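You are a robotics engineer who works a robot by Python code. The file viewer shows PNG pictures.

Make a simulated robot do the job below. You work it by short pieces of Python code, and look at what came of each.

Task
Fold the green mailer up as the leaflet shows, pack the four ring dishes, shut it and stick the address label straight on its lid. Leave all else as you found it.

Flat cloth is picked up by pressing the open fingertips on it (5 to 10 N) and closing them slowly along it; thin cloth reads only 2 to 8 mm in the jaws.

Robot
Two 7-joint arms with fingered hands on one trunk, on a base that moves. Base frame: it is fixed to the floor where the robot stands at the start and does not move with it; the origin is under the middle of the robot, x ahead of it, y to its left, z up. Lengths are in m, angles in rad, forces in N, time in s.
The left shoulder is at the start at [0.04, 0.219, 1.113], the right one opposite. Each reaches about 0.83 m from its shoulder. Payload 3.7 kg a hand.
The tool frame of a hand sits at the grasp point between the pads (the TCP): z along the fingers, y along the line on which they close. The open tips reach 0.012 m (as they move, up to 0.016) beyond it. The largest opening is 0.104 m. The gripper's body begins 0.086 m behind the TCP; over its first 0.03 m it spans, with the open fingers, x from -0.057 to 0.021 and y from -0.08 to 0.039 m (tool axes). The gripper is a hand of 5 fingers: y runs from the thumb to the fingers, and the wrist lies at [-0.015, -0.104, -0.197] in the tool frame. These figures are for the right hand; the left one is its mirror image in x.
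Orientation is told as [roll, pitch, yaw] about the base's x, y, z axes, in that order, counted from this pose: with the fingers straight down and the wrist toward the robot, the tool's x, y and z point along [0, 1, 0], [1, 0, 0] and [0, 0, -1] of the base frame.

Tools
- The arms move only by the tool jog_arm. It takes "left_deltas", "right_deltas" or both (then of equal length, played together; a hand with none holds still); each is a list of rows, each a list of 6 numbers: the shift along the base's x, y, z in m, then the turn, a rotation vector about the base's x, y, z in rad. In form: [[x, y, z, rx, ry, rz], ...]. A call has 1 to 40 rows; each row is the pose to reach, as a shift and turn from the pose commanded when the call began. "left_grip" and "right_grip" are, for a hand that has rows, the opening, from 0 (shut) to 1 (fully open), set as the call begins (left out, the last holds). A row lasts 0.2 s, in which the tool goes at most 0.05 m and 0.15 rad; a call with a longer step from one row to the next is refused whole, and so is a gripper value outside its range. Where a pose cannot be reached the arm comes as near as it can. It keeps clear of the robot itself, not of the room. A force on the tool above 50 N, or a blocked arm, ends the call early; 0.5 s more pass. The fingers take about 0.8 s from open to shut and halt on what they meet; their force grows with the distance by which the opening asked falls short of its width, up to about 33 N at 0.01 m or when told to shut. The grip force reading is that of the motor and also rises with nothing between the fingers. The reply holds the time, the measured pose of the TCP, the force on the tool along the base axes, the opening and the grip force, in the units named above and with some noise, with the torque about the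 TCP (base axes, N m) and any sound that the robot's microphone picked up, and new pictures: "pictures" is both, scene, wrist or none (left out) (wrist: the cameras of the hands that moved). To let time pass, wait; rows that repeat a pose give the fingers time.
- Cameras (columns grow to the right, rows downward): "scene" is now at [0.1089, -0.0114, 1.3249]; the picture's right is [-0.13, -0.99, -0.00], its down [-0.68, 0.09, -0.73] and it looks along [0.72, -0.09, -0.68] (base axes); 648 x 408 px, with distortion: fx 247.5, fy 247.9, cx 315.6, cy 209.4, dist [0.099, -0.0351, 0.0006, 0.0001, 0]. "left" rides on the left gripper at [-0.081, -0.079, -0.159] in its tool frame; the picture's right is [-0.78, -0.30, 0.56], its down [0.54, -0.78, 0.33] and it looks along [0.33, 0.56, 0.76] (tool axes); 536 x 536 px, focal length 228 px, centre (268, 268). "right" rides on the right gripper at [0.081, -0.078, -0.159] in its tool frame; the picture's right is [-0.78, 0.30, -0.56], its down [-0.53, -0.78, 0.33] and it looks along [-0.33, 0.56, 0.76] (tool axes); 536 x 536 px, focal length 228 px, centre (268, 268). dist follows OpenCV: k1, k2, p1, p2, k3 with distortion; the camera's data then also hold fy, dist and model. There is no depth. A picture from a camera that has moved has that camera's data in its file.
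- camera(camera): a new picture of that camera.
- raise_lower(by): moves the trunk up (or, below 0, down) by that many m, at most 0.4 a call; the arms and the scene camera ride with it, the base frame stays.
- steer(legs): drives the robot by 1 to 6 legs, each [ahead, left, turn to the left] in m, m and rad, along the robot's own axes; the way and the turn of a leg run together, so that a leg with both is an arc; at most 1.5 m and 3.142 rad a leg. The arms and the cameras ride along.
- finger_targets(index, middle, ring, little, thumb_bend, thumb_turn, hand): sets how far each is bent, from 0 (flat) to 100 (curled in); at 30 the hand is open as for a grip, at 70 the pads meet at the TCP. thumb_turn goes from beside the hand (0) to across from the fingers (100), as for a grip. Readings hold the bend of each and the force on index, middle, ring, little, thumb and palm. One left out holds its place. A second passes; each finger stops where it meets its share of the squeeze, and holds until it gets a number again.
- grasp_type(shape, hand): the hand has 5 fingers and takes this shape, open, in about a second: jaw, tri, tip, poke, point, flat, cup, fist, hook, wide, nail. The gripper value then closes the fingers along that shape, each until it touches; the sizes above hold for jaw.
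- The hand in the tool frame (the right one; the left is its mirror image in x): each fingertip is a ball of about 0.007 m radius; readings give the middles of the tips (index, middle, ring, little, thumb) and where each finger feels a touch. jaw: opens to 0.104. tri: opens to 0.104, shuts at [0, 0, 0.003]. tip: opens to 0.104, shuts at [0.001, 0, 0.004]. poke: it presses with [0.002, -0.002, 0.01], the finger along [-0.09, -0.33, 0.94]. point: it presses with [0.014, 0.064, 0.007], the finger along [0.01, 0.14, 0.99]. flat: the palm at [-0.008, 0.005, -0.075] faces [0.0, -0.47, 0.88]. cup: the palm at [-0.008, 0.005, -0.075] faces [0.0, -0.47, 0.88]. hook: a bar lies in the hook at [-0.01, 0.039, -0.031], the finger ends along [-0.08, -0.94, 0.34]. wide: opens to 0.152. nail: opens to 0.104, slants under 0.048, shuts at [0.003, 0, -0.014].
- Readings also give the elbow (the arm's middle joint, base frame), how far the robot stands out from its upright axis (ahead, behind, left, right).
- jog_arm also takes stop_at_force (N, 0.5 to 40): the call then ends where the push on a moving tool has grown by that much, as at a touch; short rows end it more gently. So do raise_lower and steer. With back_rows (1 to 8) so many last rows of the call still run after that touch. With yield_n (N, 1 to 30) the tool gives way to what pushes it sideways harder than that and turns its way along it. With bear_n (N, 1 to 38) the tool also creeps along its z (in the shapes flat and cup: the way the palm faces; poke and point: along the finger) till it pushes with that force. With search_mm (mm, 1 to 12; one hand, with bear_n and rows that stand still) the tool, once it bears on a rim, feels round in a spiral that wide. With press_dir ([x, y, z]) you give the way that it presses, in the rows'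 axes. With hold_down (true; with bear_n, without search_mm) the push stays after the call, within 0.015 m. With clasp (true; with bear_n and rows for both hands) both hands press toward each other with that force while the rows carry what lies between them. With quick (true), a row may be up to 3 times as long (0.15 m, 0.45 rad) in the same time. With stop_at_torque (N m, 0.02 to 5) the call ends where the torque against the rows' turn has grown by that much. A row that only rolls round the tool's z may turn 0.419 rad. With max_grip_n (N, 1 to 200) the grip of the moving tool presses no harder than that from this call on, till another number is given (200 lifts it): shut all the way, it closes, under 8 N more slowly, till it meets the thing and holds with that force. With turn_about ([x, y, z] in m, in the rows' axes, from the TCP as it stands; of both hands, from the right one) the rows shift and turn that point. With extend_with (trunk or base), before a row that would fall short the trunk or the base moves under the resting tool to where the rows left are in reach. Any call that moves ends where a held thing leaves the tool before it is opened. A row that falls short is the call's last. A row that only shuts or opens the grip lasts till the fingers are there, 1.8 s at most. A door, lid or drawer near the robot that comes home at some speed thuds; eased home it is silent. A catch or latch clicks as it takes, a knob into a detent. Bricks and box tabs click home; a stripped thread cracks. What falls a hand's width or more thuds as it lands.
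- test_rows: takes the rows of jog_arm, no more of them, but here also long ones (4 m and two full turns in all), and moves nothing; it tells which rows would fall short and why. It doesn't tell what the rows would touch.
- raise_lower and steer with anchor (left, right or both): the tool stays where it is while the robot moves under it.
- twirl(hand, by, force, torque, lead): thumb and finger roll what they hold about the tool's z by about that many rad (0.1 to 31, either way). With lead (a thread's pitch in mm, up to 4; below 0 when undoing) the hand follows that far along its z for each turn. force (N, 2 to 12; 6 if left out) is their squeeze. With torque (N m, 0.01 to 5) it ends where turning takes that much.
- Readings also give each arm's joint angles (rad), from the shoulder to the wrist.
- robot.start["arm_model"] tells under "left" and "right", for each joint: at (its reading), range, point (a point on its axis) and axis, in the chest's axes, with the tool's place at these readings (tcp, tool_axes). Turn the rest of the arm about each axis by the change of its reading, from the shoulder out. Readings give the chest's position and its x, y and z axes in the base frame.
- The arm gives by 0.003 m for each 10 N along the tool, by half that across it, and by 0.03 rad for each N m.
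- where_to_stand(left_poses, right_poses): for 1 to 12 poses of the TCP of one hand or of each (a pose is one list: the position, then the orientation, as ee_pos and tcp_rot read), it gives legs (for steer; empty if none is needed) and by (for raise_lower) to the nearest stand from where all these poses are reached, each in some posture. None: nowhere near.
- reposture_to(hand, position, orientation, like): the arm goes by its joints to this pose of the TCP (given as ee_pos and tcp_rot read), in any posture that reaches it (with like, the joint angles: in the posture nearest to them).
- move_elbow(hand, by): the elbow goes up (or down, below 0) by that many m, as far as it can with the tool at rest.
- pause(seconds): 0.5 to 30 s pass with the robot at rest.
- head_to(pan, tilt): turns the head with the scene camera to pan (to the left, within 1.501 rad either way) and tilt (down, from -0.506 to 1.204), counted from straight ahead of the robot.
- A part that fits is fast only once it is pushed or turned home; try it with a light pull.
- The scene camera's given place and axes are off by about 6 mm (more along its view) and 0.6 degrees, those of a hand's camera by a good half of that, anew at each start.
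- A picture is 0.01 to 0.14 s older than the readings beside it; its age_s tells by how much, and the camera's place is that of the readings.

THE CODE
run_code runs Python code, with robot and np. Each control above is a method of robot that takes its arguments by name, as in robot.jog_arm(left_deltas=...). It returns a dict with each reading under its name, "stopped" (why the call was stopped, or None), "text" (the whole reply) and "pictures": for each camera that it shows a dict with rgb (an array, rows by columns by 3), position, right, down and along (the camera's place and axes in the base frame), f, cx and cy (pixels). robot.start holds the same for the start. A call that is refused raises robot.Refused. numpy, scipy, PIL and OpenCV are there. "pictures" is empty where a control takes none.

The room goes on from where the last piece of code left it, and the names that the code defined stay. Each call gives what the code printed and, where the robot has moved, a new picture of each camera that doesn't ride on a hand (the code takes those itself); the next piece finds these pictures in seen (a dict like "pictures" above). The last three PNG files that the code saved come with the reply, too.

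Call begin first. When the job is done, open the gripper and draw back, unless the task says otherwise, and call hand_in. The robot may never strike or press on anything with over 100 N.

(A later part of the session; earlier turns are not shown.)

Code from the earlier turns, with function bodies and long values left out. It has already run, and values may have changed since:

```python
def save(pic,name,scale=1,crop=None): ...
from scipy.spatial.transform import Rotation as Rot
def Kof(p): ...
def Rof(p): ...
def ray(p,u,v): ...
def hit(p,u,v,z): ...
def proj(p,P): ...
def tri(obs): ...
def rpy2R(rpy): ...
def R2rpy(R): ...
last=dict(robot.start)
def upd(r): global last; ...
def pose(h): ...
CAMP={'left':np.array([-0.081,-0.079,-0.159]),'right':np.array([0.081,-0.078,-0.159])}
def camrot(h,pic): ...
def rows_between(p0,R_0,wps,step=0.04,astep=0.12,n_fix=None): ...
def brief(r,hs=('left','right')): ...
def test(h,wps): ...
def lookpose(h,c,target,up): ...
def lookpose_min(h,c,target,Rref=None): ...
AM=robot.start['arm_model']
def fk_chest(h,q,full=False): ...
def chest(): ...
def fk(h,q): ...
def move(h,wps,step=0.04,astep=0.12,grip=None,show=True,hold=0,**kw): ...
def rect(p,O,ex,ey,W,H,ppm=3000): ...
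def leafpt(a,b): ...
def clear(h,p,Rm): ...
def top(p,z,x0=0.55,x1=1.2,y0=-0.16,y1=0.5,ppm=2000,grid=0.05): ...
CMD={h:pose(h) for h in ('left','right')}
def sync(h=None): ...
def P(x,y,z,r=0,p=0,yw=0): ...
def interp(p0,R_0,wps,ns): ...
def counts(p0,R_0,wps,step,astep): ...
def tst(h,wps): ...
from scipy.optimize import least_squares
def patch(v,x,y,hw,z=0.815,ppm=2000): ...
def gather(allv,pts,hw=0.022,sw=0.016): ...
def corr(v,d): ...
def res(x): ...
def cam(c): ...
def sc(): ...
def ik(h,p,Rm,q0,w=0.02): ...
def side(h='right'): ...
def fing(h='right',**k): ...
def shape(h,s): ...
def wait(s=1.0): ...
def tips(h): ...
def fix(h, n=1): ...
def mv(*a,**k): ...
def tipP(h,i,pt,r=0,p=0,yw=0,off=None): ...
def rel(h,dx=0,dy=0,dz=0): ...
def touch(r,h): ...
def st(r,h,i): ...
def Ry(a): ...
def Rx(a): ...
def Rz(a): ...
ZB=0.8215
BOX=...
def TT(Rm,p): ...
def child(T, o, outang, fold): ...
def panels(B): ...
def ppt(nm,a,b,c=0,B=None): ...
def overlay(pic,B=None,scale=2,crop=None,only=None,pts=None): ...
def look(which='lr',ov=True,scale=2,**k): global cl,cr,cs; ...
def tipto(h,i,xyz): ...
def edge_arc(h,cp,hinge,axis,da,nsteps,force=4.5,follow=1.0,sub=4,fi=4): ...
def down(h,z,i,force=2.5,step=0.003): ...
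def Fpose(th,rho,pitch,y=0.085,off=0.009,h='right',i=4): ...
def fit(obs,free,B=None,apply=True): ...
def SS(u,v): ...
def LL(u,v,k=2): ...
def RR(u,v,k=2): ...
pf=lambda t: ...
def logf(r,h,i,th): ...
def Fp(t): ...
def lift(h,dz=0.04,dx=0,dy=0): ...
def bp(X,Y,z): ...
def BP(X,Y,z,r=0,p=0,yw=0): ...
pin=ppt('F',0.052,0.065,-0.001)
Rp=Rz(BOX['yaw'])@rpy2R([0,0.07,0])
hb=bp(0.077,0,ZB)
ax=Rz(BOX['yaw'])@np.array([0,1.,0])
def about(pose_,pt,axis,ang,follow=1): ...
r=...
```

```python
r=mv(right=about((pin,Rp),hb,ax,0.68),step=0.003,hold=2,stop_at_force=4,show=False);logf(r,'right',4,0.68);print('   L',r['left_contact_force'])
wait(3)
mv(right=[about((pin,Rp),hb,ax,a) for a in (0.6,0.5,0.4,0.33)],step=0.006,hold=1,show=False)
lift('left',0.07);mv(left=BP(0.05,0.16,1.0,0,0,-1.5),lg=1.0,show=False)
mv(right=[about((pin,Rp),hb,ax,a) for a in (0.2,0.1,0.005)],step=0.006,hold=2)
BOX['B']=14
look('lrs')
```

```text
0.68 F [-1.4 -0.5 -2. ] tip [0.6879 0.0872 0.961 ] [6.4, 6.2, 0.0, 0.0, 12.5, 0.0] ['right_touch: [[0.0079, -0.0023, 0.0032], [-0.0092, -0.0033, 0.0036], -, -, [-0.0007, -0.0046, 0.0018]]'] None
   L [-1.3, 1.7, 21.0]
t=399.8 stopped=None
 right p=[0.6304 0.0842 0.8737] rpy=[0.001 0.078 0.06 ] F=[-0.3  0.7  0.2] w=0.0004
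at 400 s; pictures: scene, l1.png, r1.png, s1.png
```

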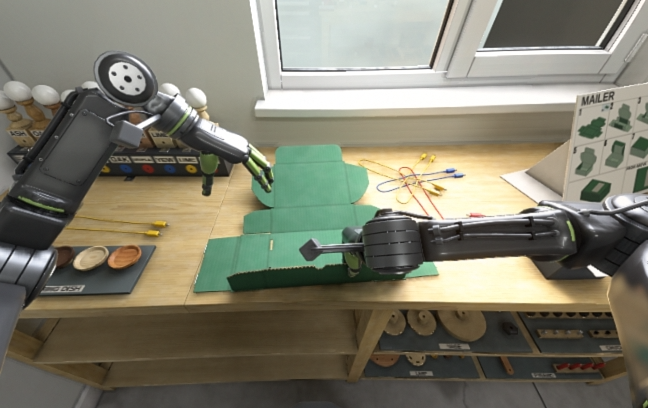

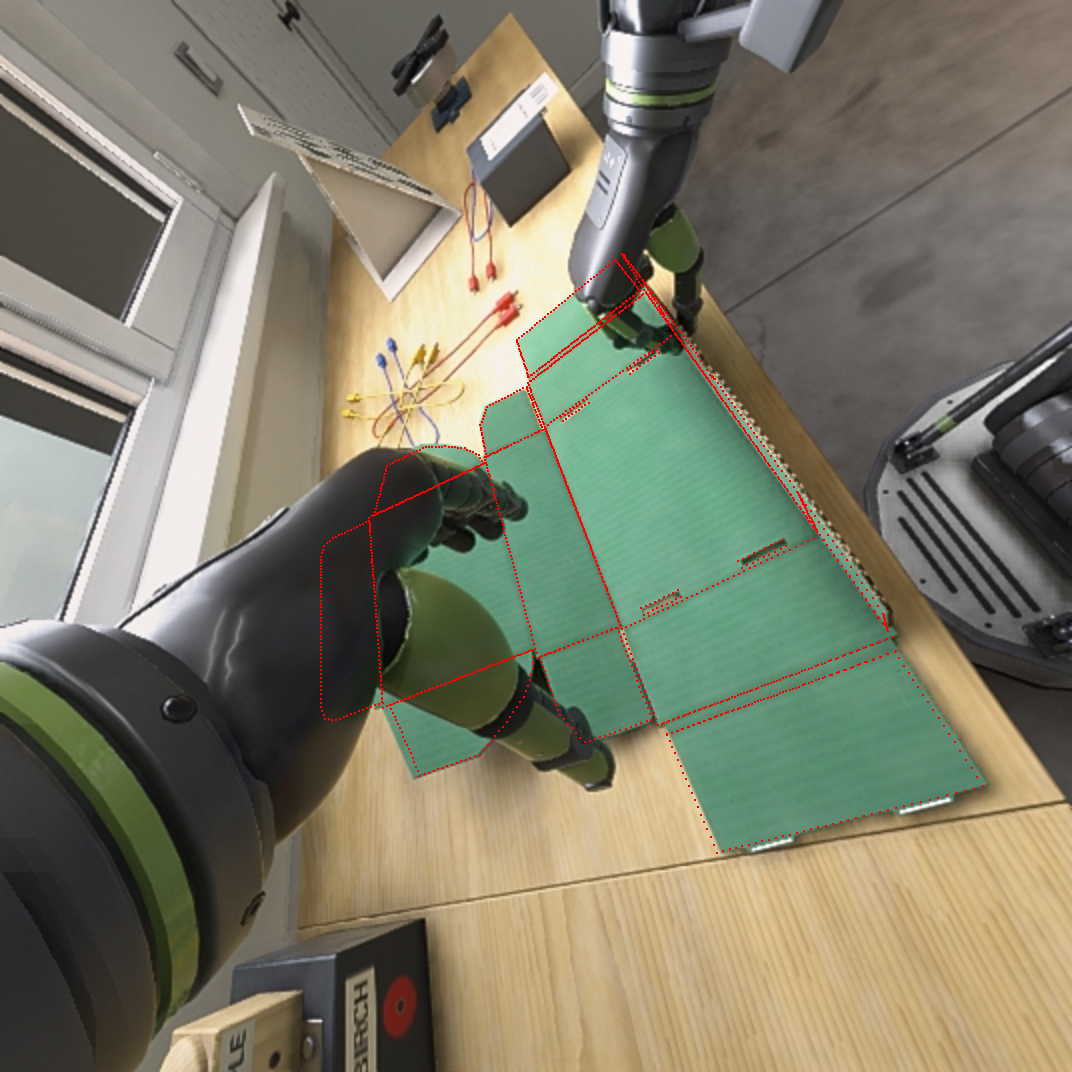

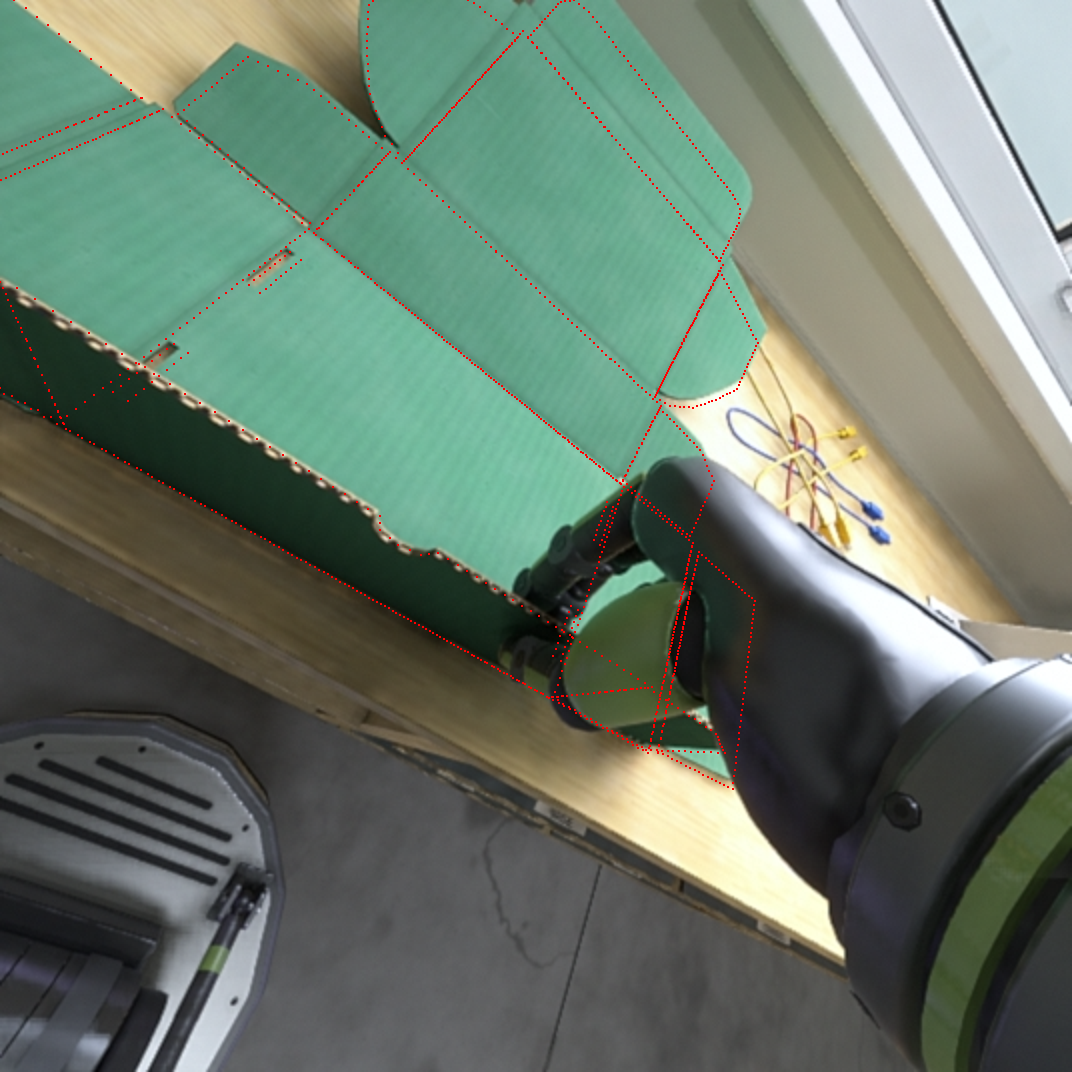

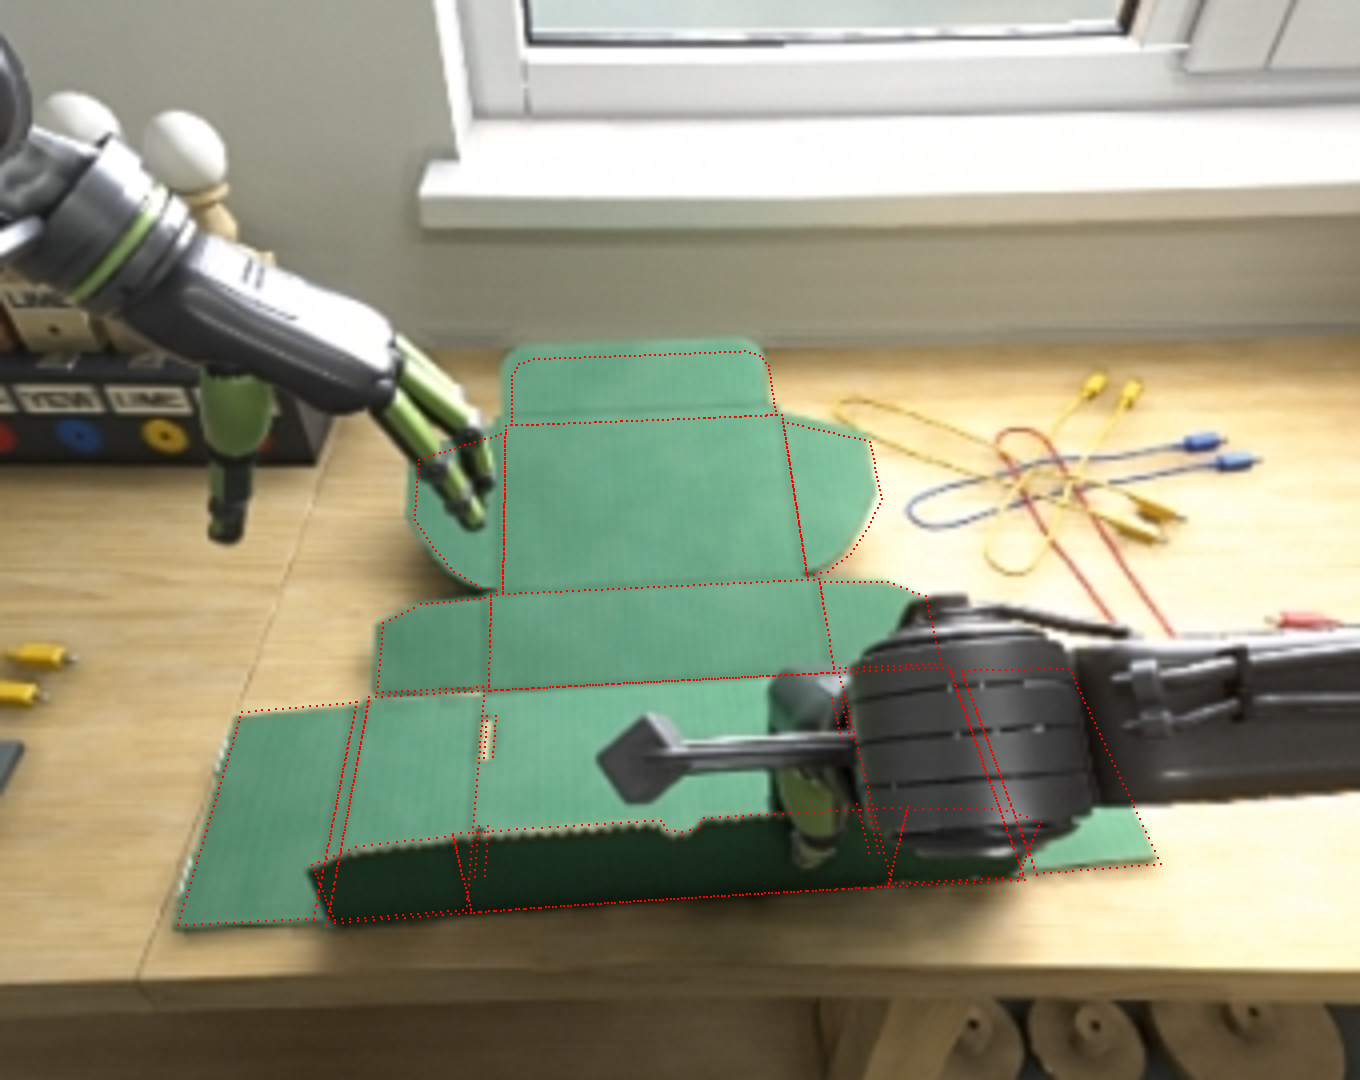

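```python
BOX['B']=17
mv(left=BP(0.015,0.04,0.87,0,-0.03,-1.57),hold=1,show=False)
down('left',0.815,1,3)
r=mv(left=CMD['left'],hold=8,bear_n=18,hold_down=True);st(r,'left',4)
mv(right=CMD['right'],rg=0.5,hold=4,show=False)
mv(right=[rel('right',0,0,0.07),P(0.64,-0.10,1.02,0,0,0.3)],show=False)
shape('right','flat');wait(1)
def handR(d,m):
    d=np.array(d,float);d/=np.linalg.norm(d);m=np.array(m,float);m-=d*(m@d);m/=np.linalg.norm(m)
    y=0.785*d-0.62*m;z=0.62*d+0.785*m;y/=np.linalg.norm(y);z/=np.linalg.norm(z);return np.array([np.cross(y,z),y,z]).T
MT=np.array(last['right_fingertips'][1])
def LP(th,s,Y,off,phi,beta,follow=None):
    T=panels(dict(BOX,B=th))['B'][0];T2=T if follow is None else panels(dict(BOX,B=follow))['B'][0]
    phi,beta=np.radians([phi,beta])
    Rm=handR(T2[:3,:3]@[np.cos(phi)*np.cos(beta),np.sin(phi)*np.cos(beta),-np.sin(beta)],T2[:3,2])
    return ((T@[s,Y,-off,1])[:3]-Rm@MT,Rm)
plan=[LP(17,0.185,-0.21,0.038,75,18,0),LP(17,0.19,-0.135,0.038,75,18,0),LP(30,0.18,-0.11,0.02,75,10,15),LP(50,0.17,-0.08,0.012,75,0),LP(70,0.16,-0.08,0.012,75,-8),LP(95,0.16,-0.08,0.012,75,-8),LP(125,0.16,-0.08,0.012,75,-8)]
q=np.array(last['right_joint angles']);print(q)
for seed in ([1.3,0.5,-0.9,1.2,1.2,-1.2,-1.5],[1.3,0.5,-0.9,1.2,1.2,-1.2,2.5],[1.3,0.5,-0.9,1.2,-1.9,1.2,0.5]):
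    q=np.array(seed,float);print('seed')
    for p,Rm in plan:
        q,e,ea=ik('right',p,Rm,q);c,C=chest();pts=fk_chest('right',q,True)[2]@C.T+c
        print(np.round(q,2),round(e,3),round(ea,3),'elbow',np.round(pts[3],2),'wrist',np.round(pts[5],3))
```

```text
tip [0.724  0.1347 0.8313] [0.0, 0.4, 0.0, 0.0, 1.4, 0.0] ['left_touch: [-, [0.0068, 0.0625, 0.0121], -, -, [-0.0003, -0.06, 0.008]]']
t=407.1 stopped=None
 left p=[0.7105 0.1913 0.8316] rpy=[ 0.006 -0.051 -1.506] F=[-1.9  2.8 16.6] w=0.0974
  tip [0.707  0.2527 0.828 ] [0.0, 12.3, 0.1, 0.1, 5.2, 0.0] ['left_touch: [-, [0.0092, 0.0601, 0.0121], -, -, [-0.0003, -0.0618, 0.0045]]']
right flat [[0.011, 0.0938, -0.0232], [-0.0093, 0.1, -0.0137], [-0.0335, 0.0931, -0.0206], [-0.056, 0.0673, -0.0287], [0.0459, 0.0531, -0.0472]] [3.0, 5.0, 4.0, 12.0, 34.0, 19.0]
[ 1.597  1.365 -1.246  2.276  1.424 -1.307  0.642]
seed
[ 1.26  0.4  -1.75  0.13  0.18  1.39 -1.85] 0.045 0.252 elbow [ 0.56 -0.16  1.03] wrist [ 0.826 -0.263  0.946]
[ 1.26  0.3  -1.74  0.13  0.17  1.34 -1.86] 0.036 0.197 elbow [ 0.57 -0.13  1.03] wrist [ 0.845 -0.201  0.941]
[ 1.23  0.3  -1.62  0.13  0.25  1.52 -2.15] 0.019 0.108 elbow [ 0.57 -0.13  1.02] wrist [ 0.839 -0.2    0.925]
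[ 1.16  0.27 -1.53  0.13  0.29  1.82 -2.77] 0.021 0.106 elbow [ 0.57 -0.12  1.01] wrist [ 0.831 -0.182  0.892]
[ 1.07  0.27 -0.57  0.24 -0.67  2.01 -3.  ] 0.027 0.132 elbow [ 0.56 -0.13  0.99] wrist [ 0.83  -0.183  0.895]
[ 0.77  0.28 -0.08  0.87 -1.05  2.01 -3.  ] 0.03 0.179 elbow [ 0.51 -0.15  0.92] wrist [ 0.798 -0.187  0.927]
[ 0.52  0.28  0.09  1.44 -1.22  2.01 -3.  ] 0.069 0.424 elbow [ 0.45 -0.15  0.87] wrist [ 0.72  -0.188  0.973]
seed
[ 1.18  0.36 -0.26  0.13  1.85 -1.44  1.37] 0.045 0.251 elbow [ 0.56 -0.16  1.03] wrist [ 0.826 -0.263  0.946]
[ 1.19  0.25 -0.27  0.13  1.85 -1.38  1.36] 0.036 0.197 elbow [ 0.57 -0.13  1.03] wrist [ 0.845 -0.201  0.941]
[ 1.16  0.24 -0.17  0.13  1.96 -1.56  1.07] 0.019 0.108 elbow [ 0.57 -0.13  1.02] wrist [ 0.839 -0.2    0.926]
[ 1.1   0.21 -0.09  0.13  2.02 -1.85  0.45] 0.021 0.106 elbow [ 0.57 -0.12  1.01] wrist [ 0.831 -0.182  0.892]
[ 1.12  0.29 -1.    0.2   2.86 -2.01  0.07] 0.027 0.128 elbow [ 0.56 -0.13  1.  ] wrist [ 0.831 -0.183  0.895]
[ 1.11  0.42 -1.18  0.49  2.86 -2.01 -0.39] 0.009 0.052 elbow [ 0.55 -0.17  1.  ] wrist [ 0.83  -0.182  0.918]
[ 1.01  0.62 -1.14  0.9   2.64 -1.86 -0.88] 0.0 0.0 elbow [ 0.51 -0.23  0.99] wrist [ 0.795 -0.181  0.926]
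seed
[ 1.18  0.36 -0.31  0.13 -1.24  1.43 -1.78] 0.045 0.251 elbow [ 0.56 -0.16  1.03] wrist [ 0.826 -0.263  0.946]
[ 1.19  0.26 -0.35  0.13 -1.21  1.38 -1.78] 0.036 0.197 elbow [ 0.57 -0.13  1.03] wrist [ 0.845 -0.201  0.941]
[ 1.16  0.25 -0.27  0.13 -1.09  1.55 -2.07] 0.019 0.108 elbow [ 0.57 -0.13  1.02] wrist [ 0.839 -0.2    0.925]
[ 1.1   0.22 -0.2   0.13 -1.01  1.85 -2.69] 0.021 0.106 elbow [ 0.57 -0.12  1.01] wrist [ 0.831 -0.182  0.892]
[ 1.07  0.27 -0.56  0.25 -0.68  2.01 -3.  ] 0.027 0.132 elbow [ 0.56 -0.13  0.99] wrist [ 0.83  -0.183  0.895]
[ 0.77  0.28 -0.08  0.87 -1.05  2.01 -3.  ] 0.03 0.179 elbow [ 0.51 -0.15  0.92] wrist [ 0.798 -0.187  0.927]
[ 0.52  0.28  0.09  1.44 -1.22  2.01 -3.  ] 0.069 0.424 elbow [ 0.45 -0.15  0.87] wrist [ 0.72  -0.188  0.973]
at 415 s; pictures: scene
```

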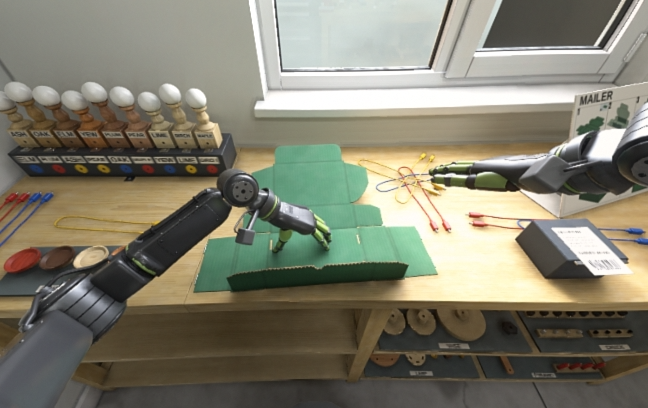

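```python
def ikb(h,p,Rm,q0,base=None,w=0.02):
    if base is None: c,C=chest()
    else: c=np.array([base[0],base[1],base[3]]);C=Rz(base[2])
    pc=C.T@(p-c);Rc=C.T@Rm;rg=np.array(AM[h]['range']).copy();rg[3,0]=0.3;rg[:,0]+=0.03;rg[:,1]-=0.03;q0=np.clip(q0,rg[:,0]+1e-3,rg[:,1]-1e-3)
    def f(q):
        a,B=fk_chest(h,q);return np.r_[(a-pc)*10,Rot.from_matrix(B@Rc.T).as_rotvec()*2,(q-q0)*w]
    s=least_squares(f,q0,bounds=(rg[:,0],rg[:,1]));pts=fk_chest(h,s.x,True)[2]@C.T+c
    return s.x,np.linalg.norm(s.fun[:3])/10,np.linalg.norm(s.fun[3:6])/2,pts
def chain(h,plan,q=None,base=None):
    q=np.array(last[h+'_joint angles']) if q is None else np.array(q,float)
    for p,Rm in plan:
        q,e,ea,pts=ikb(h,p,Rm,q,base);print(np.round(q,2),round(e,3),round(ea,3),'elbow',np.round(pts[3],2),'wrist',np.round(pts[5],3))
plan=[LP(17,0.165,-0.215,0.035,66,18,0),LP(17,0.185,-0.135,0.04,66,18,0),LP(30,0.18,-0.125,0.022,66,12,15),LP(50,0.175,-0.11,0.012,70,3,45),LP(70,0.17,-0.10,0.012,72,-5,65),LP(95,0.17,-0.10,0.012,75,-8),LP(125,0.17,-0.10,0.012,75,-8)]
for base in [(0.26,0.16,0.35,1.06),(0.26,0.08,0.35,1.06),(0.26,0.08,0.5,1.1)]:
    print(base);chain('right',plan,[1.3,0.8,-1.0,1.0,1.8,-1.2,1.5],base);chain('left',[pose('left')],None,base)
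```

```text
(0.26, 0.16, 0.35, 1.06)
[ 0.64  1.07 -0.44  0.86  2.64 -1.29  1.51] 0.0 0.0 elbow [ 0.57 -0.25  0.94] wrist [ 0.857 -0.292  0.912]
[ 0.68  0.98 -0.5   1.01  2.57 -1.08  1.58] 0.0 0.0 elbow [ 0.58 -0.23  0.93] wrist [ 0.873 -0.211  0.913]
[ 0.44  0.98 -0.24  1.22  2.7  -1.05  1.3 ] 0.0 0.0 elbow [ 0.55 -0.25  0.91] wrist [ 0.84  -0.209  0.909]
[ 0.43  0.83 -0.08  1.14  2.74 -1.43  0.79] 0.0 0.0 elbow [ 0.55 -0.22  0.87] wrist [ 0.845 -0.205  0.881]
[ 0.49  0.77 -0.06  1.08  2.71 -1.73  0.51] 0.0 0.0 elbow [ 0.56 -0.2   0.87] wrist [ 0.858 -0.195  0.882]
[ 0.46  0.8   0.03  1.22  2.58 -1.92  0.14] 0.0 0.0 elbow [ 0.56 -0.21  0.87] wrist [ 0.847 -0.198  0.922]
[ 0.22  0.76  0.27  1.52  2.39 -1.98 -0.27] 0.0 0.0 elbow [ 0.51 -0.22  0.84] wrist [ 0.79  -0.202  0.934]
[ 1.1   0.03 -1.    1.34  1.43 -1.42 -0.75] 0.0 0.0 elbow [0.49 0.47 0.93] wrist [0.716 0.305 1.022]
(0.26, 0.08, 0.35, 1.06)
[ 0.59  1.02 -0.44  1.11  2.59 -1.04  1.58] 0.0 0.0 elbow [ 0.57 -0.32  0.93] wrist [ 0.857 -0.292  0.912]
[ 0.7   0.9  -0.54  1.16  2.48 -0.89  1.66] 0.0 0.0 elbow [ 0.59 -0.29  0.91] wrist [ 0.873 -0.211  0.913]
[ 0.49  0.87 -0.29  1.34  2.57 -0.87  1.36] 0.0 0.0 elbow [ 0.56 -0.3   0.89] wrist [ 0.84  -0.209  0.909]
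[ 0.46  0.71 -0.12  1.27  2.63 -1.25  0.81] 0.0 0.0 elbow [ 0.56 -0.26  0.85] wrist [ 0.845 -0.205  0.881]
[ 0.52  0.65 -0.1   1.2   2.61 -1.56  0.51] 0.0 0.0 elbow [ 0.57 -0.24  0.85] wrist [ 0.858 -0.195  0.882]
[ 0.5   0.68 -0.04  1.34  2.48 -1.75  0.16] 0.0 0.0 elbow [ 0.57 -0.25  0.85] wrist [ 0.847 -0.198  0.922]
[ 0.29  0.68  0.11  1.63  2.3  -1.8  -0.24] 0.0 0.0 elbow [ 0.52 -0.27  0.83] wrist [ 0.79  -0.202  0.934]
[ 1.09  0.19 -0.93  1.37  1.51 -1.49 -0.86] 0.0 0.0 elbow [0.47 0.44 0.93] wrist [0.716 0.305 1.022]
(0.26, 0.08, 0.5, 1.1)
[ 0.15  0.97  0.11  1.15  2.44 -1.12  1.58] 0.0 0.0 elbow [ 0.56 -0.3   0.93] wrist [ 0.857 -0.292  0.912]
[ 0.3   0.89 -0.05  1.22  2.32 -0.96  1.66] 0.0 0.0 elbow [ 0.59 -0.27  0.91] wrist [ 0.873 -0.211  0.913]
[ 0.15  0.78  0.18  1.39  2.38 -0.99  1.4 ] 0.0 0.0 elbow [ 0.55 -0.27  0.88] wrist [ 0.84  -0.209  0.909]
[ 0.21  0.62  0.29  1.3   2.45 -1.38  0.85] 0.0 0.0 elbow [ 0.55 -0.23  0.86] wrist [ 0.845 -0.205  0.881]
[ 0.29  0.59  0.3   1.24  2.46 -1.68  0.55] 0.0 0.0 elbow [ 0.57 -0.21  0.86] wrist [ 0.858 -0.195  0.882]
[ 0.26  0.6   0.35  1.39  2.35 -1.88  0.19] 0.0 0.0 elbow [ 0.56 -0.22  0.86] wrist [ 0.847 -0.198  0.922]
[ 0.09  0.53  0.49  1.67  2.18 -1.97 -0.22] 0.0 0.0 elbow [ 0.52 -0.22  0.83] wrist [ 0.79  -0.202  0.934]
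[ 1.08 -0.01 -1.    1.15  1.47 -1.46 -1.04] 0.0 0.0 elbow [0.45 0.41 0.96] wrist [0.716 0.305 1.022]
at 415 s; pictures: none, as the robot has not moved
```

```python
TH=np.array([0.001,-0.030,-0.015])
def HP(th,s,Y,off,yaw,pitch,roll):
    T=panels(dict(BOX,B=th))['B'][0];Rm=Rz(BOX['yaw'])@Ry(-np.radians(roll))@rpy2R([0,pitch,yaw])
    return ((T@[s,Y,-off,1])[:3]-Rm@TH,Rm)
yw=1.1
plan=[HP(17,0.16,-0.19,0.022,yw,-0.45,10),HP(17,0.175,-0.152,0.018,yw,-0.45,10),HP(30,0.175,-0.15,0.008,yw,-0.6,20),HP(50,0.175,-0.15,0.005,yw+.1,-0.65,35),HP(70,0.175,-0.15,0.003,yw+.2,-0.7,50),HP(95,0.175,-0.15,0.002,yw+.3,-0.7,65),HP(125,0.175,-0.15,0.0,yw+.4,-0.7,85)]
for base in [None,(0.26,0.12,0.25,1.11)]:
    print(base);chain('right',plan,None,base);chain('left',[pose('left')],None,base)
for p,Rm in plan: print('cam',p+Rm@CAMP['right'],'thumb',p+Rm@TH)
```

```text
None
[ 1.18  0.26 -0.69  0.33  1.93 -1.07 -1.71] 0.01 0.049 elbow [ 0.57 -0.13  1.02] wrist [ 0.86  -0.155  0.971]
[ 1.2   0.2  -0.7   0.33  1.9  -1.01 -1.66] 0.011 0.057 elbow [ 0.58 -0.11  1.03] wrist [ 0.867 -0.116  0.979]
[ 1.09  0.29 -0.57  0.56  2.02 -1.06 -1.81] 0.0 0.0 elbow [ 0.56 -0.14  1.  ] wrist [ 0.854 -0.139  0.983]
[ 0.92  0.42 -0.48  1.    2.07 -1.06 -1.89] 0.0 0.0 elbow [ 0.52 -0.18  0.96] wrist [ 0.814 -0.152  1.008]
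[ 0.76  0.51 -0.38  1.31  2.12 -1.1  -2.05] 0.0 0.0 elbow [ 0.49 -0.21  0.94] wrist [ 0.766 -0.163  1.02 ]
[ 0.53  0.61 -0.26  1.67  2.13 -1.09 -2.21] 0.0 0.0 elbow [ 0.43 -0.24  0.91] wrist [ 0.692 -0.17   1.022]
[ 0.14  0.62 -0.06  1.95  2.11 -1.14 -2.61] 0.0 0.0 elbow [ 0.34 -0.24  0.87] wrist [ 0.603 -0.176  0.976]
[ 0.88  0.46 -0.9   1.6   1.37 -1.28 -0.67] 0.0 0.0 elbow [0.51 0.51 0.95] wrist [0.716 0.305 1.022]
(0.26, 0.12, 0.25, 1.11)
[ 0.87  0.73 -0.65  1.02  1.95 -0.9  -1.33] 0.0 0.001 elbow [ 0.59 -0.23  0.97] wrist [ 0.879 -0.162  0.968]
[ 0.94  0.65 -0.69  0.98  1.9  -0.87 -1.28] 0.0 0.0 elbow [ 0.61 -0.21  0.97] wrist [ 0.89  -0.123  0.976]
[ 0.76  0.71 -0.5   1.23  2.02 -0.78 -1.46] 0.0 0.0 elbow [ 0.58 -0.23  0.94] wrist [ 0.854 -0.139  0.983]
[ 0.61  0.77 -0.33  1.47  2.09 -0.81 -1.68] 0.0 0.0 elbow [ 0.55 -0.25  0.93] wrist [ 0.814 -0.152  1.008]
[ 0.43  0.8  -0.15  1.7   2.15 -0.87 -1.91] 0.0 0.0 elbow [ 0.51 -0.27  0.92] wrist [ 0.766 -0.163  1.02 ]
[ 0.14  0.81  0.08  2.    2.13 -0.88 -2.09] 0.0 0.0 elbow [ 0.46 -0.29  0.9 ] wrist [ 0.692 -0.17   1.022]
[-0.26  0.62  0.32  2.25  2.08 -1.01 -2.53] 0.0 0.0 elbow [ 0.35 -0.28  0.86] wrist [ 0.603 -0.176  0.976]
[ 0.98  0.25 -0.97  1.45  1.43 -1.37 -0.81] 0.0 0.0 elbow [0.48 0.47 0.95] wrist [0.716 0.305 1.022]
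cam [ 0.8117 -0.0848  0.933 ] thumb [ 0.9446 -0.02    0.8472]
cam [ 0.8225 -0.0461  0.9413] thumb [0.9554 0.0187 0.8555]
cam [ 0.7928 -0.0593  0.9447] thumb [0.9383 0.0197 0.9021]
cam [ 0.7571 -0.0779  0.9531] thumb [0.8991 0.0173 0.9523]
cam [ 0.7194 -0.0957  0.9497] thumb [0.8456 0.0141 0.9849]
cam [ 0.6624 -0.1099  0.9374] thumb [0.7698 0.0095 0.996 ]
cam [ 0.6039 -0.123   0.8823] thumb [0.6828 0.0042 0.9649]
at 415 s; pictures: none, as the robot has not moved
```

```python
r=upd(robot.steer(legs=[[0.02,-0.04,0.25]],anchor='left'));sync();print(r['robot x, y, heading']);brief(r)
upd(robot.head_to(pan=-0.2,tilt=0.8))
def hook(h):
    shape(h,'nail');mv(**{h:CMD[h],h[0]+'g':0.42},hold=6,show=False,max_grip_n=200)
    fing(h,index=0,middle=0,ring=0,little=0);wait(3);print(last[h+'_fingertips'])
hook('right');TH=np.array(last['right_fingertips'][4])
look('ls')
```

```text
[0.2632, 0.1236, 0.252]
t=417.8 stopped=None
 left p=[0.7117 0.1888 0.8304] rpy=[ 0.012 -0.055 -1.508] F=[-0.8 -0.4 17.9] w=0.0989
 right p=[ 0.718  -0.0344  1.0178] rpy=[0.002 0.    0.549] F=[ 0.7  0.1 -0.1] w=0.0000
right nail [[0.0002, 0.0549, 0.0031], [-0.0094, -0.0041, -0.0427], [-0.0251, -0.0067, -0.0531], [-0.0375, -0.009, -0.0572], [0.0102, -0.0526, 0.0044]] [32.0, 90.0, 94.0, 93.0, 32.0, 90.0]
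right [[0.0112, 0.0856, -0.0173], [-0.0101, 0.0581, -0.0058], [-0.029, 0.0479, -0.0106], [-0.0424, 0.0377, -0.0244], [0.001, -0.0307, -0.0153]] [11.0, 32.0, 41.0, 52.0, 40.0, 100.0] [0.0, 0.0, 0.0, 0.0, 0.0, 0.0]
[[0.0106, 0.0964, -0.025], [-0.0111, 0.1061, -0.0195], [-0.0322, 0.0969, -0.024], [-0.0542, 0.076, -0.036], [0.001, -0.0307, -0.0153]]
at 428 s; pictures: scene, l1.png, s1.png
```

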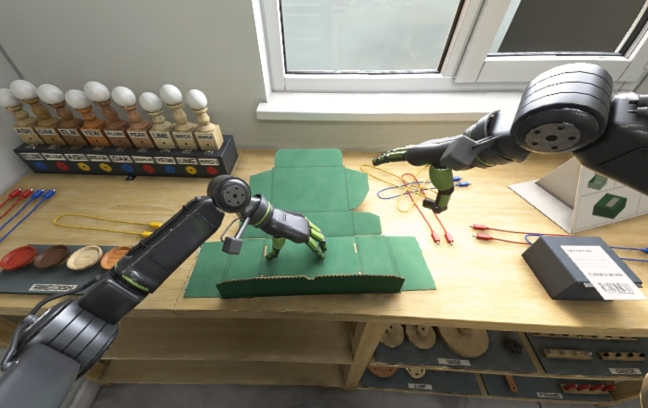

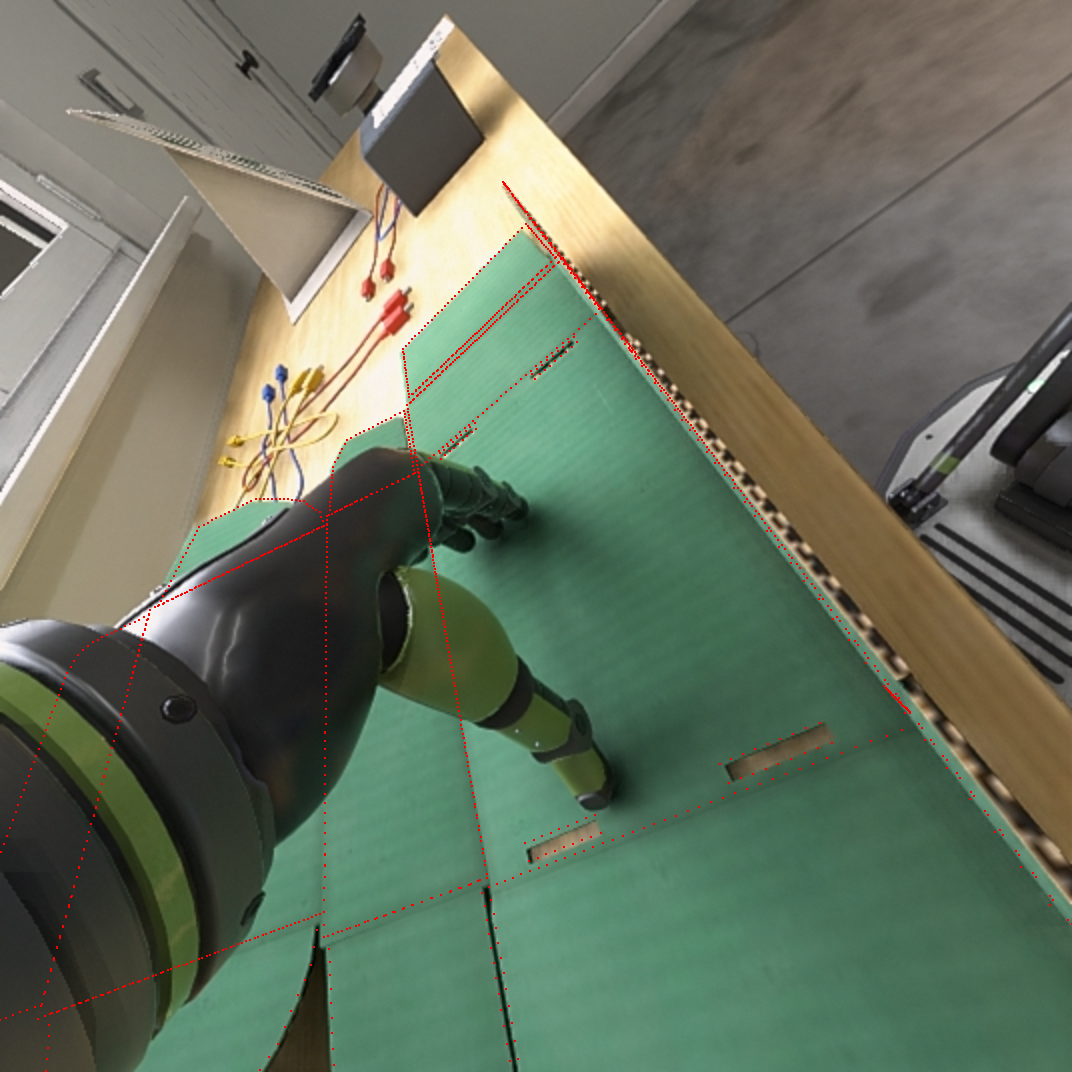

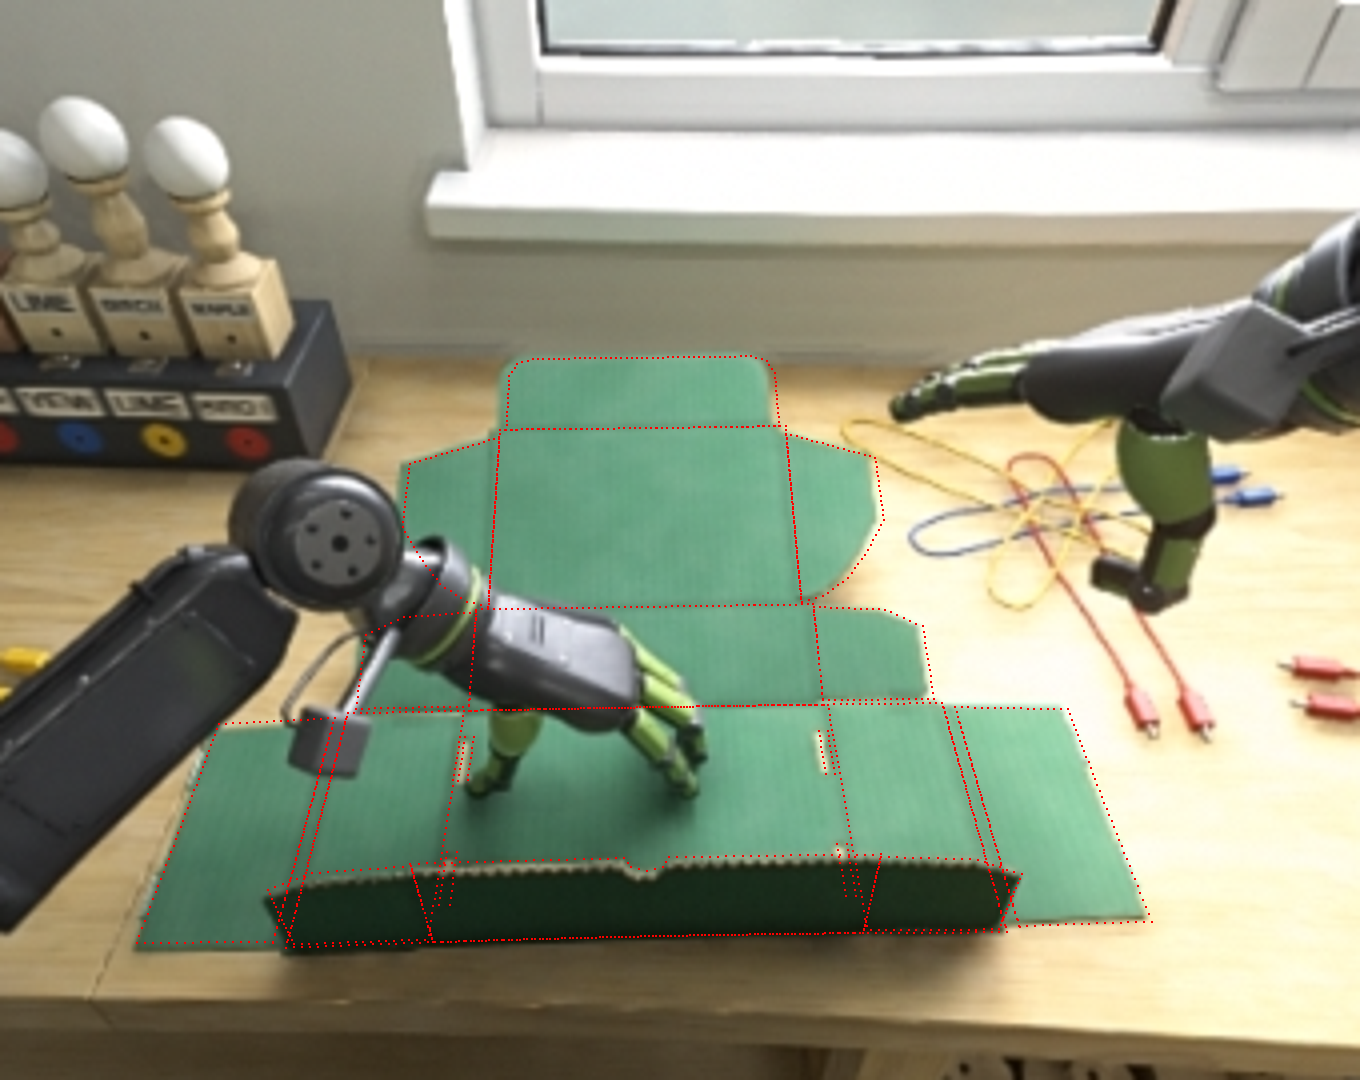

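```python
BOX['y']+=0.0015
yw=1.15
plan=[HP(17,0.165,-0.192,0.02,yw,-0.45,16),HP(17,0.175,-0.152,0.02,yw,-0.45,16)]
above=(plan[0][0]+[0,0,0.08],plan[0][1])
tst('right',[above]+plan)
r=mv(right=above,hold=1);print(r['right_elbow'])
r=mv(right=plan[0],step=0.01,hold=1,stop_at_force=3);print(r['right_elbow'],tips('right'))
look('rs')
```

```text
every row is in reach
t=429.8 stopped=None
 right p=[0.962  0.0135 0.9359] rpy=[-0.294 -0.547  1.349] F=[ 0.  -0.8 -0.1] w=0.1120
[0.6015, -0.2615, 1.0428]
t=433.4 stopped=None
 right p=[0.9622 0.013  0.853 ] rpy=[-0.294 -0.547  1.349] F=[ 0.4 -0.5  0. ] w=0.1120
[0.5986, -0.2456, 1.0042] [[ 0.9592  0.0867  0.92  ]
 [ 0.9845  0.0892  0.9269]
 [ 1.      0.0721  0.931 ]
 [ 1.0112  0.0418  0.9354]
 [ 0.9495 -0.0187  0.8493]]
at 433 s; pictures: scene, r1.png, s1.png
```

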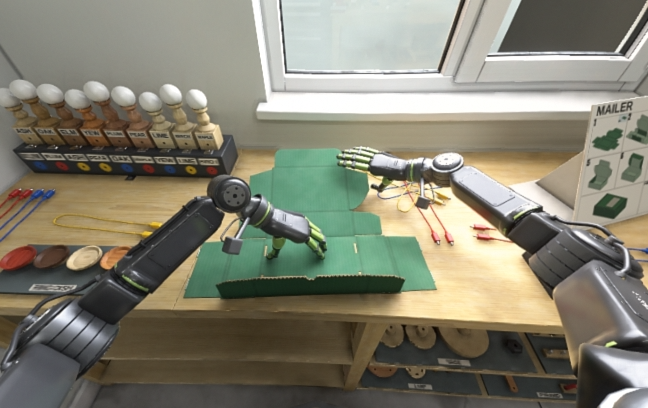

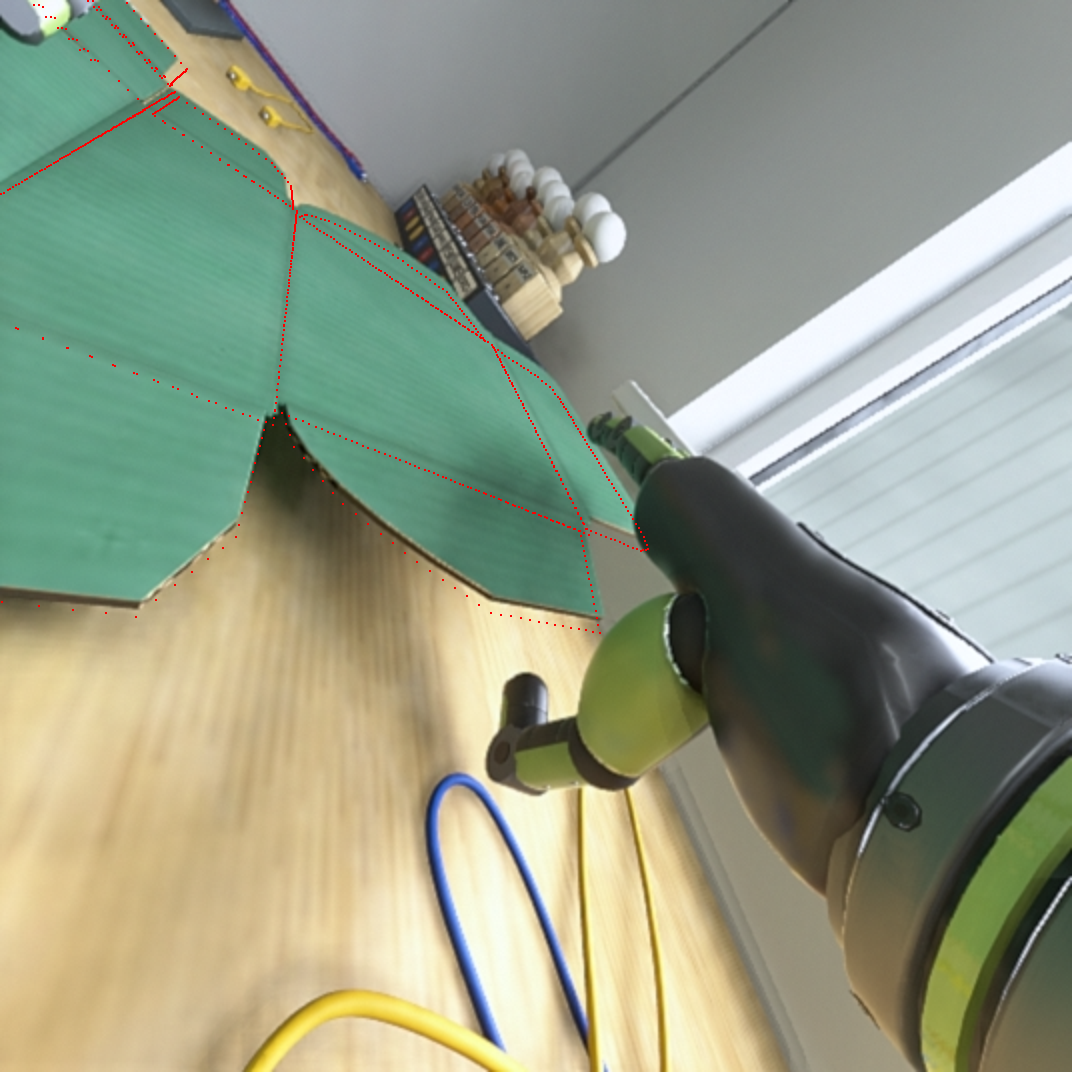

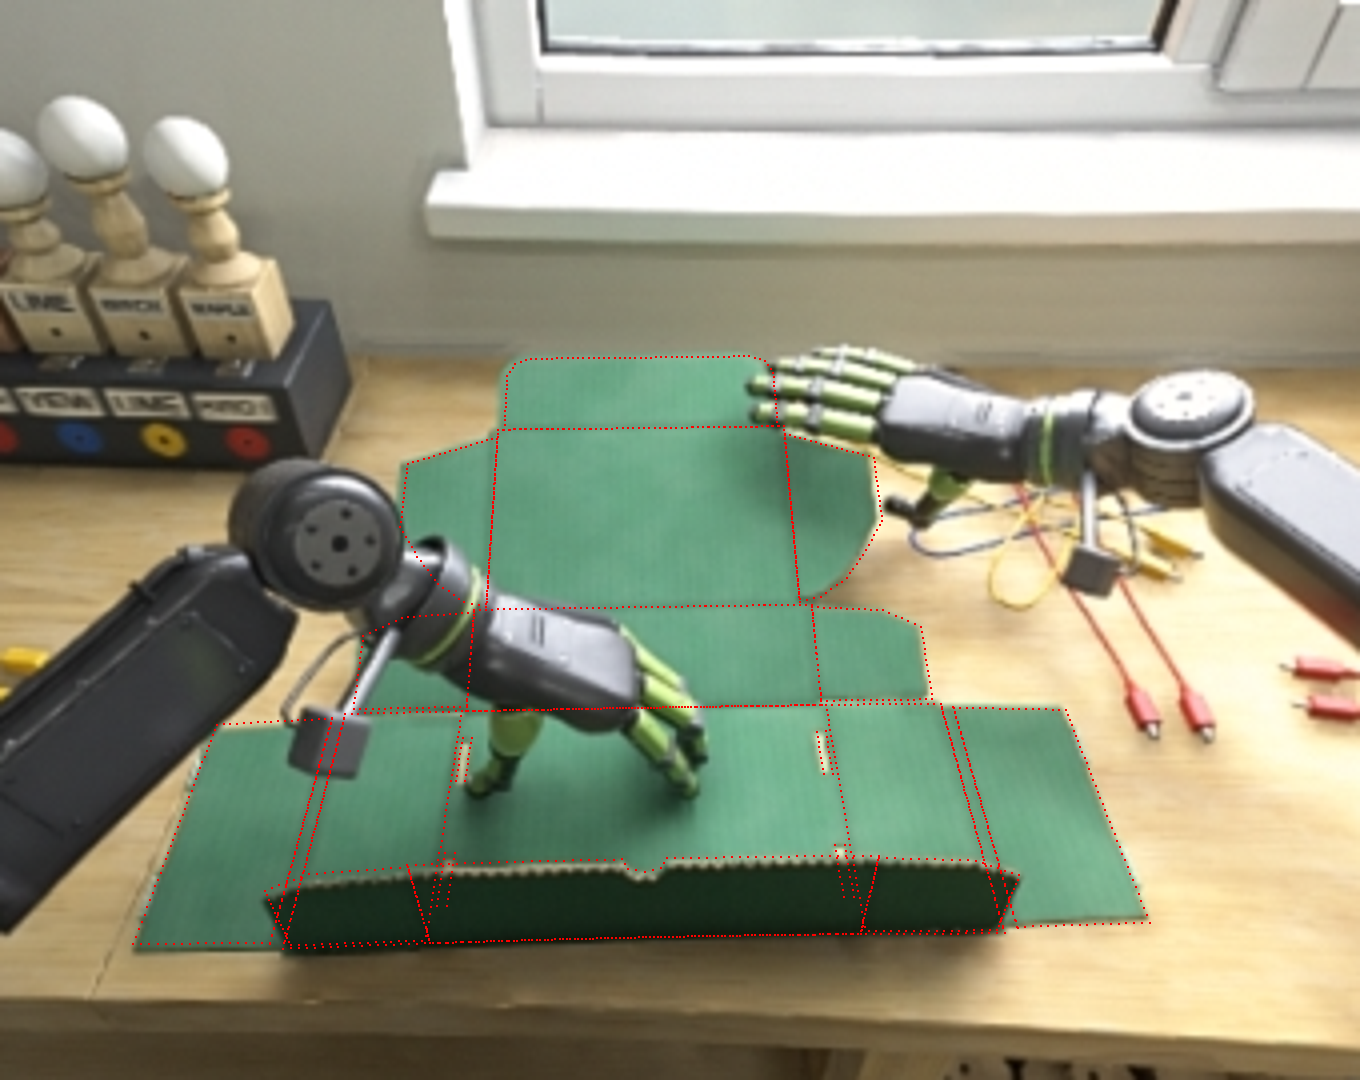

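```python
def HPs(th): 
    k=np.clip((th-17)/50,0,1.5)
    return HP(th,0.168,-0.15,0.005-0.005*min(k,1),1.15+0.2*k,-0.45-0.2*min(1,k*2),max(16,th-8-10*k))
r=mv(right=HP(17,0.168,-0.15,0.02,yw,-0.45,16),step=0.006,hold=1,stop_at_force=3);st(r,'right',4)
for th in (22,32,42,52):
    r=mv(right=HPs(th),step=0.005,astep=0.05,hold=2,show=False);logf(r,'right',4,th);print('    elbow',r['right_elbow'],'L',r['left_contact_force'],r['left_ee_pos'])
BOX['B']=44;BOX['lid']=8;BOX['dR']=10
look('rs')
```

```text
t=436.0 stopped=stopped in row 9 (right hand): the force on the tool changed by as much as was asked
 right p=[0.9629 0.0521 0.8557] rpy=[-0.294 -0.547  1.349] F=[-1.  -2.8 -0.2] w=0.1121
  tip [0.9502 0.0204 0.852 ] [0.1, 0.1, 0.1, 0.0, 1.9, 0.0] ['right_touch: [-, -, -, -, [-0.001, -0.0388, -0.0444]]']
22 F [-0.5 -3.6 -0.9] tip [0.9385 0.0219 0.8801] [0.1, 0.1, 0.0, 0.1, 3.2, 0.1] ['right_touch: [-, -, -, -, [-0.0012, -0.0396, -0.0448]]'] None
    elbow [0.6031, -0.2433, 1.009] L [-0.5, 1.0, 18.6] [0.7101, 0.1901, 0.8307]
32 F [ 0.4  0.9 -0.6] tip [0.926  0.0203 0.9071] [0.1, 0.0, 0.0, 0.0, 0.9, 0.0] ['right_touch: [-, -, -, -, [0.0004, -0.0391, -0.0398]]'] None
    elbow [0.59, -0.2585, 1.0036] L [0.0, 0.3, 18.9] [0.7102, 0.1902, 0.8307]
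42 F [ 0.  -0.4 -0.9] tip [0.9098 0.0182 0.9317] [0.0, 0.0, 0.1, 0.1, 2.0, 0.1] ['right_touch: [-, -, -, -, [-0.0007, -0.0407, -0.0362]]'] None
    elbow [0.5713, -0.2705, 0.995] L [-0.9, 0.8, 18.9] [0.7101, 0.1902, 0.8307]
52 F [ 1.2 -1.9 -1.6] tip [0.887  0.0187 0.9511] [0.0, 0.0, 0.0, 0.1, 2.2, 0.0] ['right_touch: [-, -, -, -, [0.0023, -0.0259, -0.0186]]'] None
    elbow [0.5529, -0.2885, 0.9884] L [0.3, 0.6, 18.1] [0.7103, 0.1902, 0.8307]
at 445 s; pictures: scene, r1.png, s1.png
```

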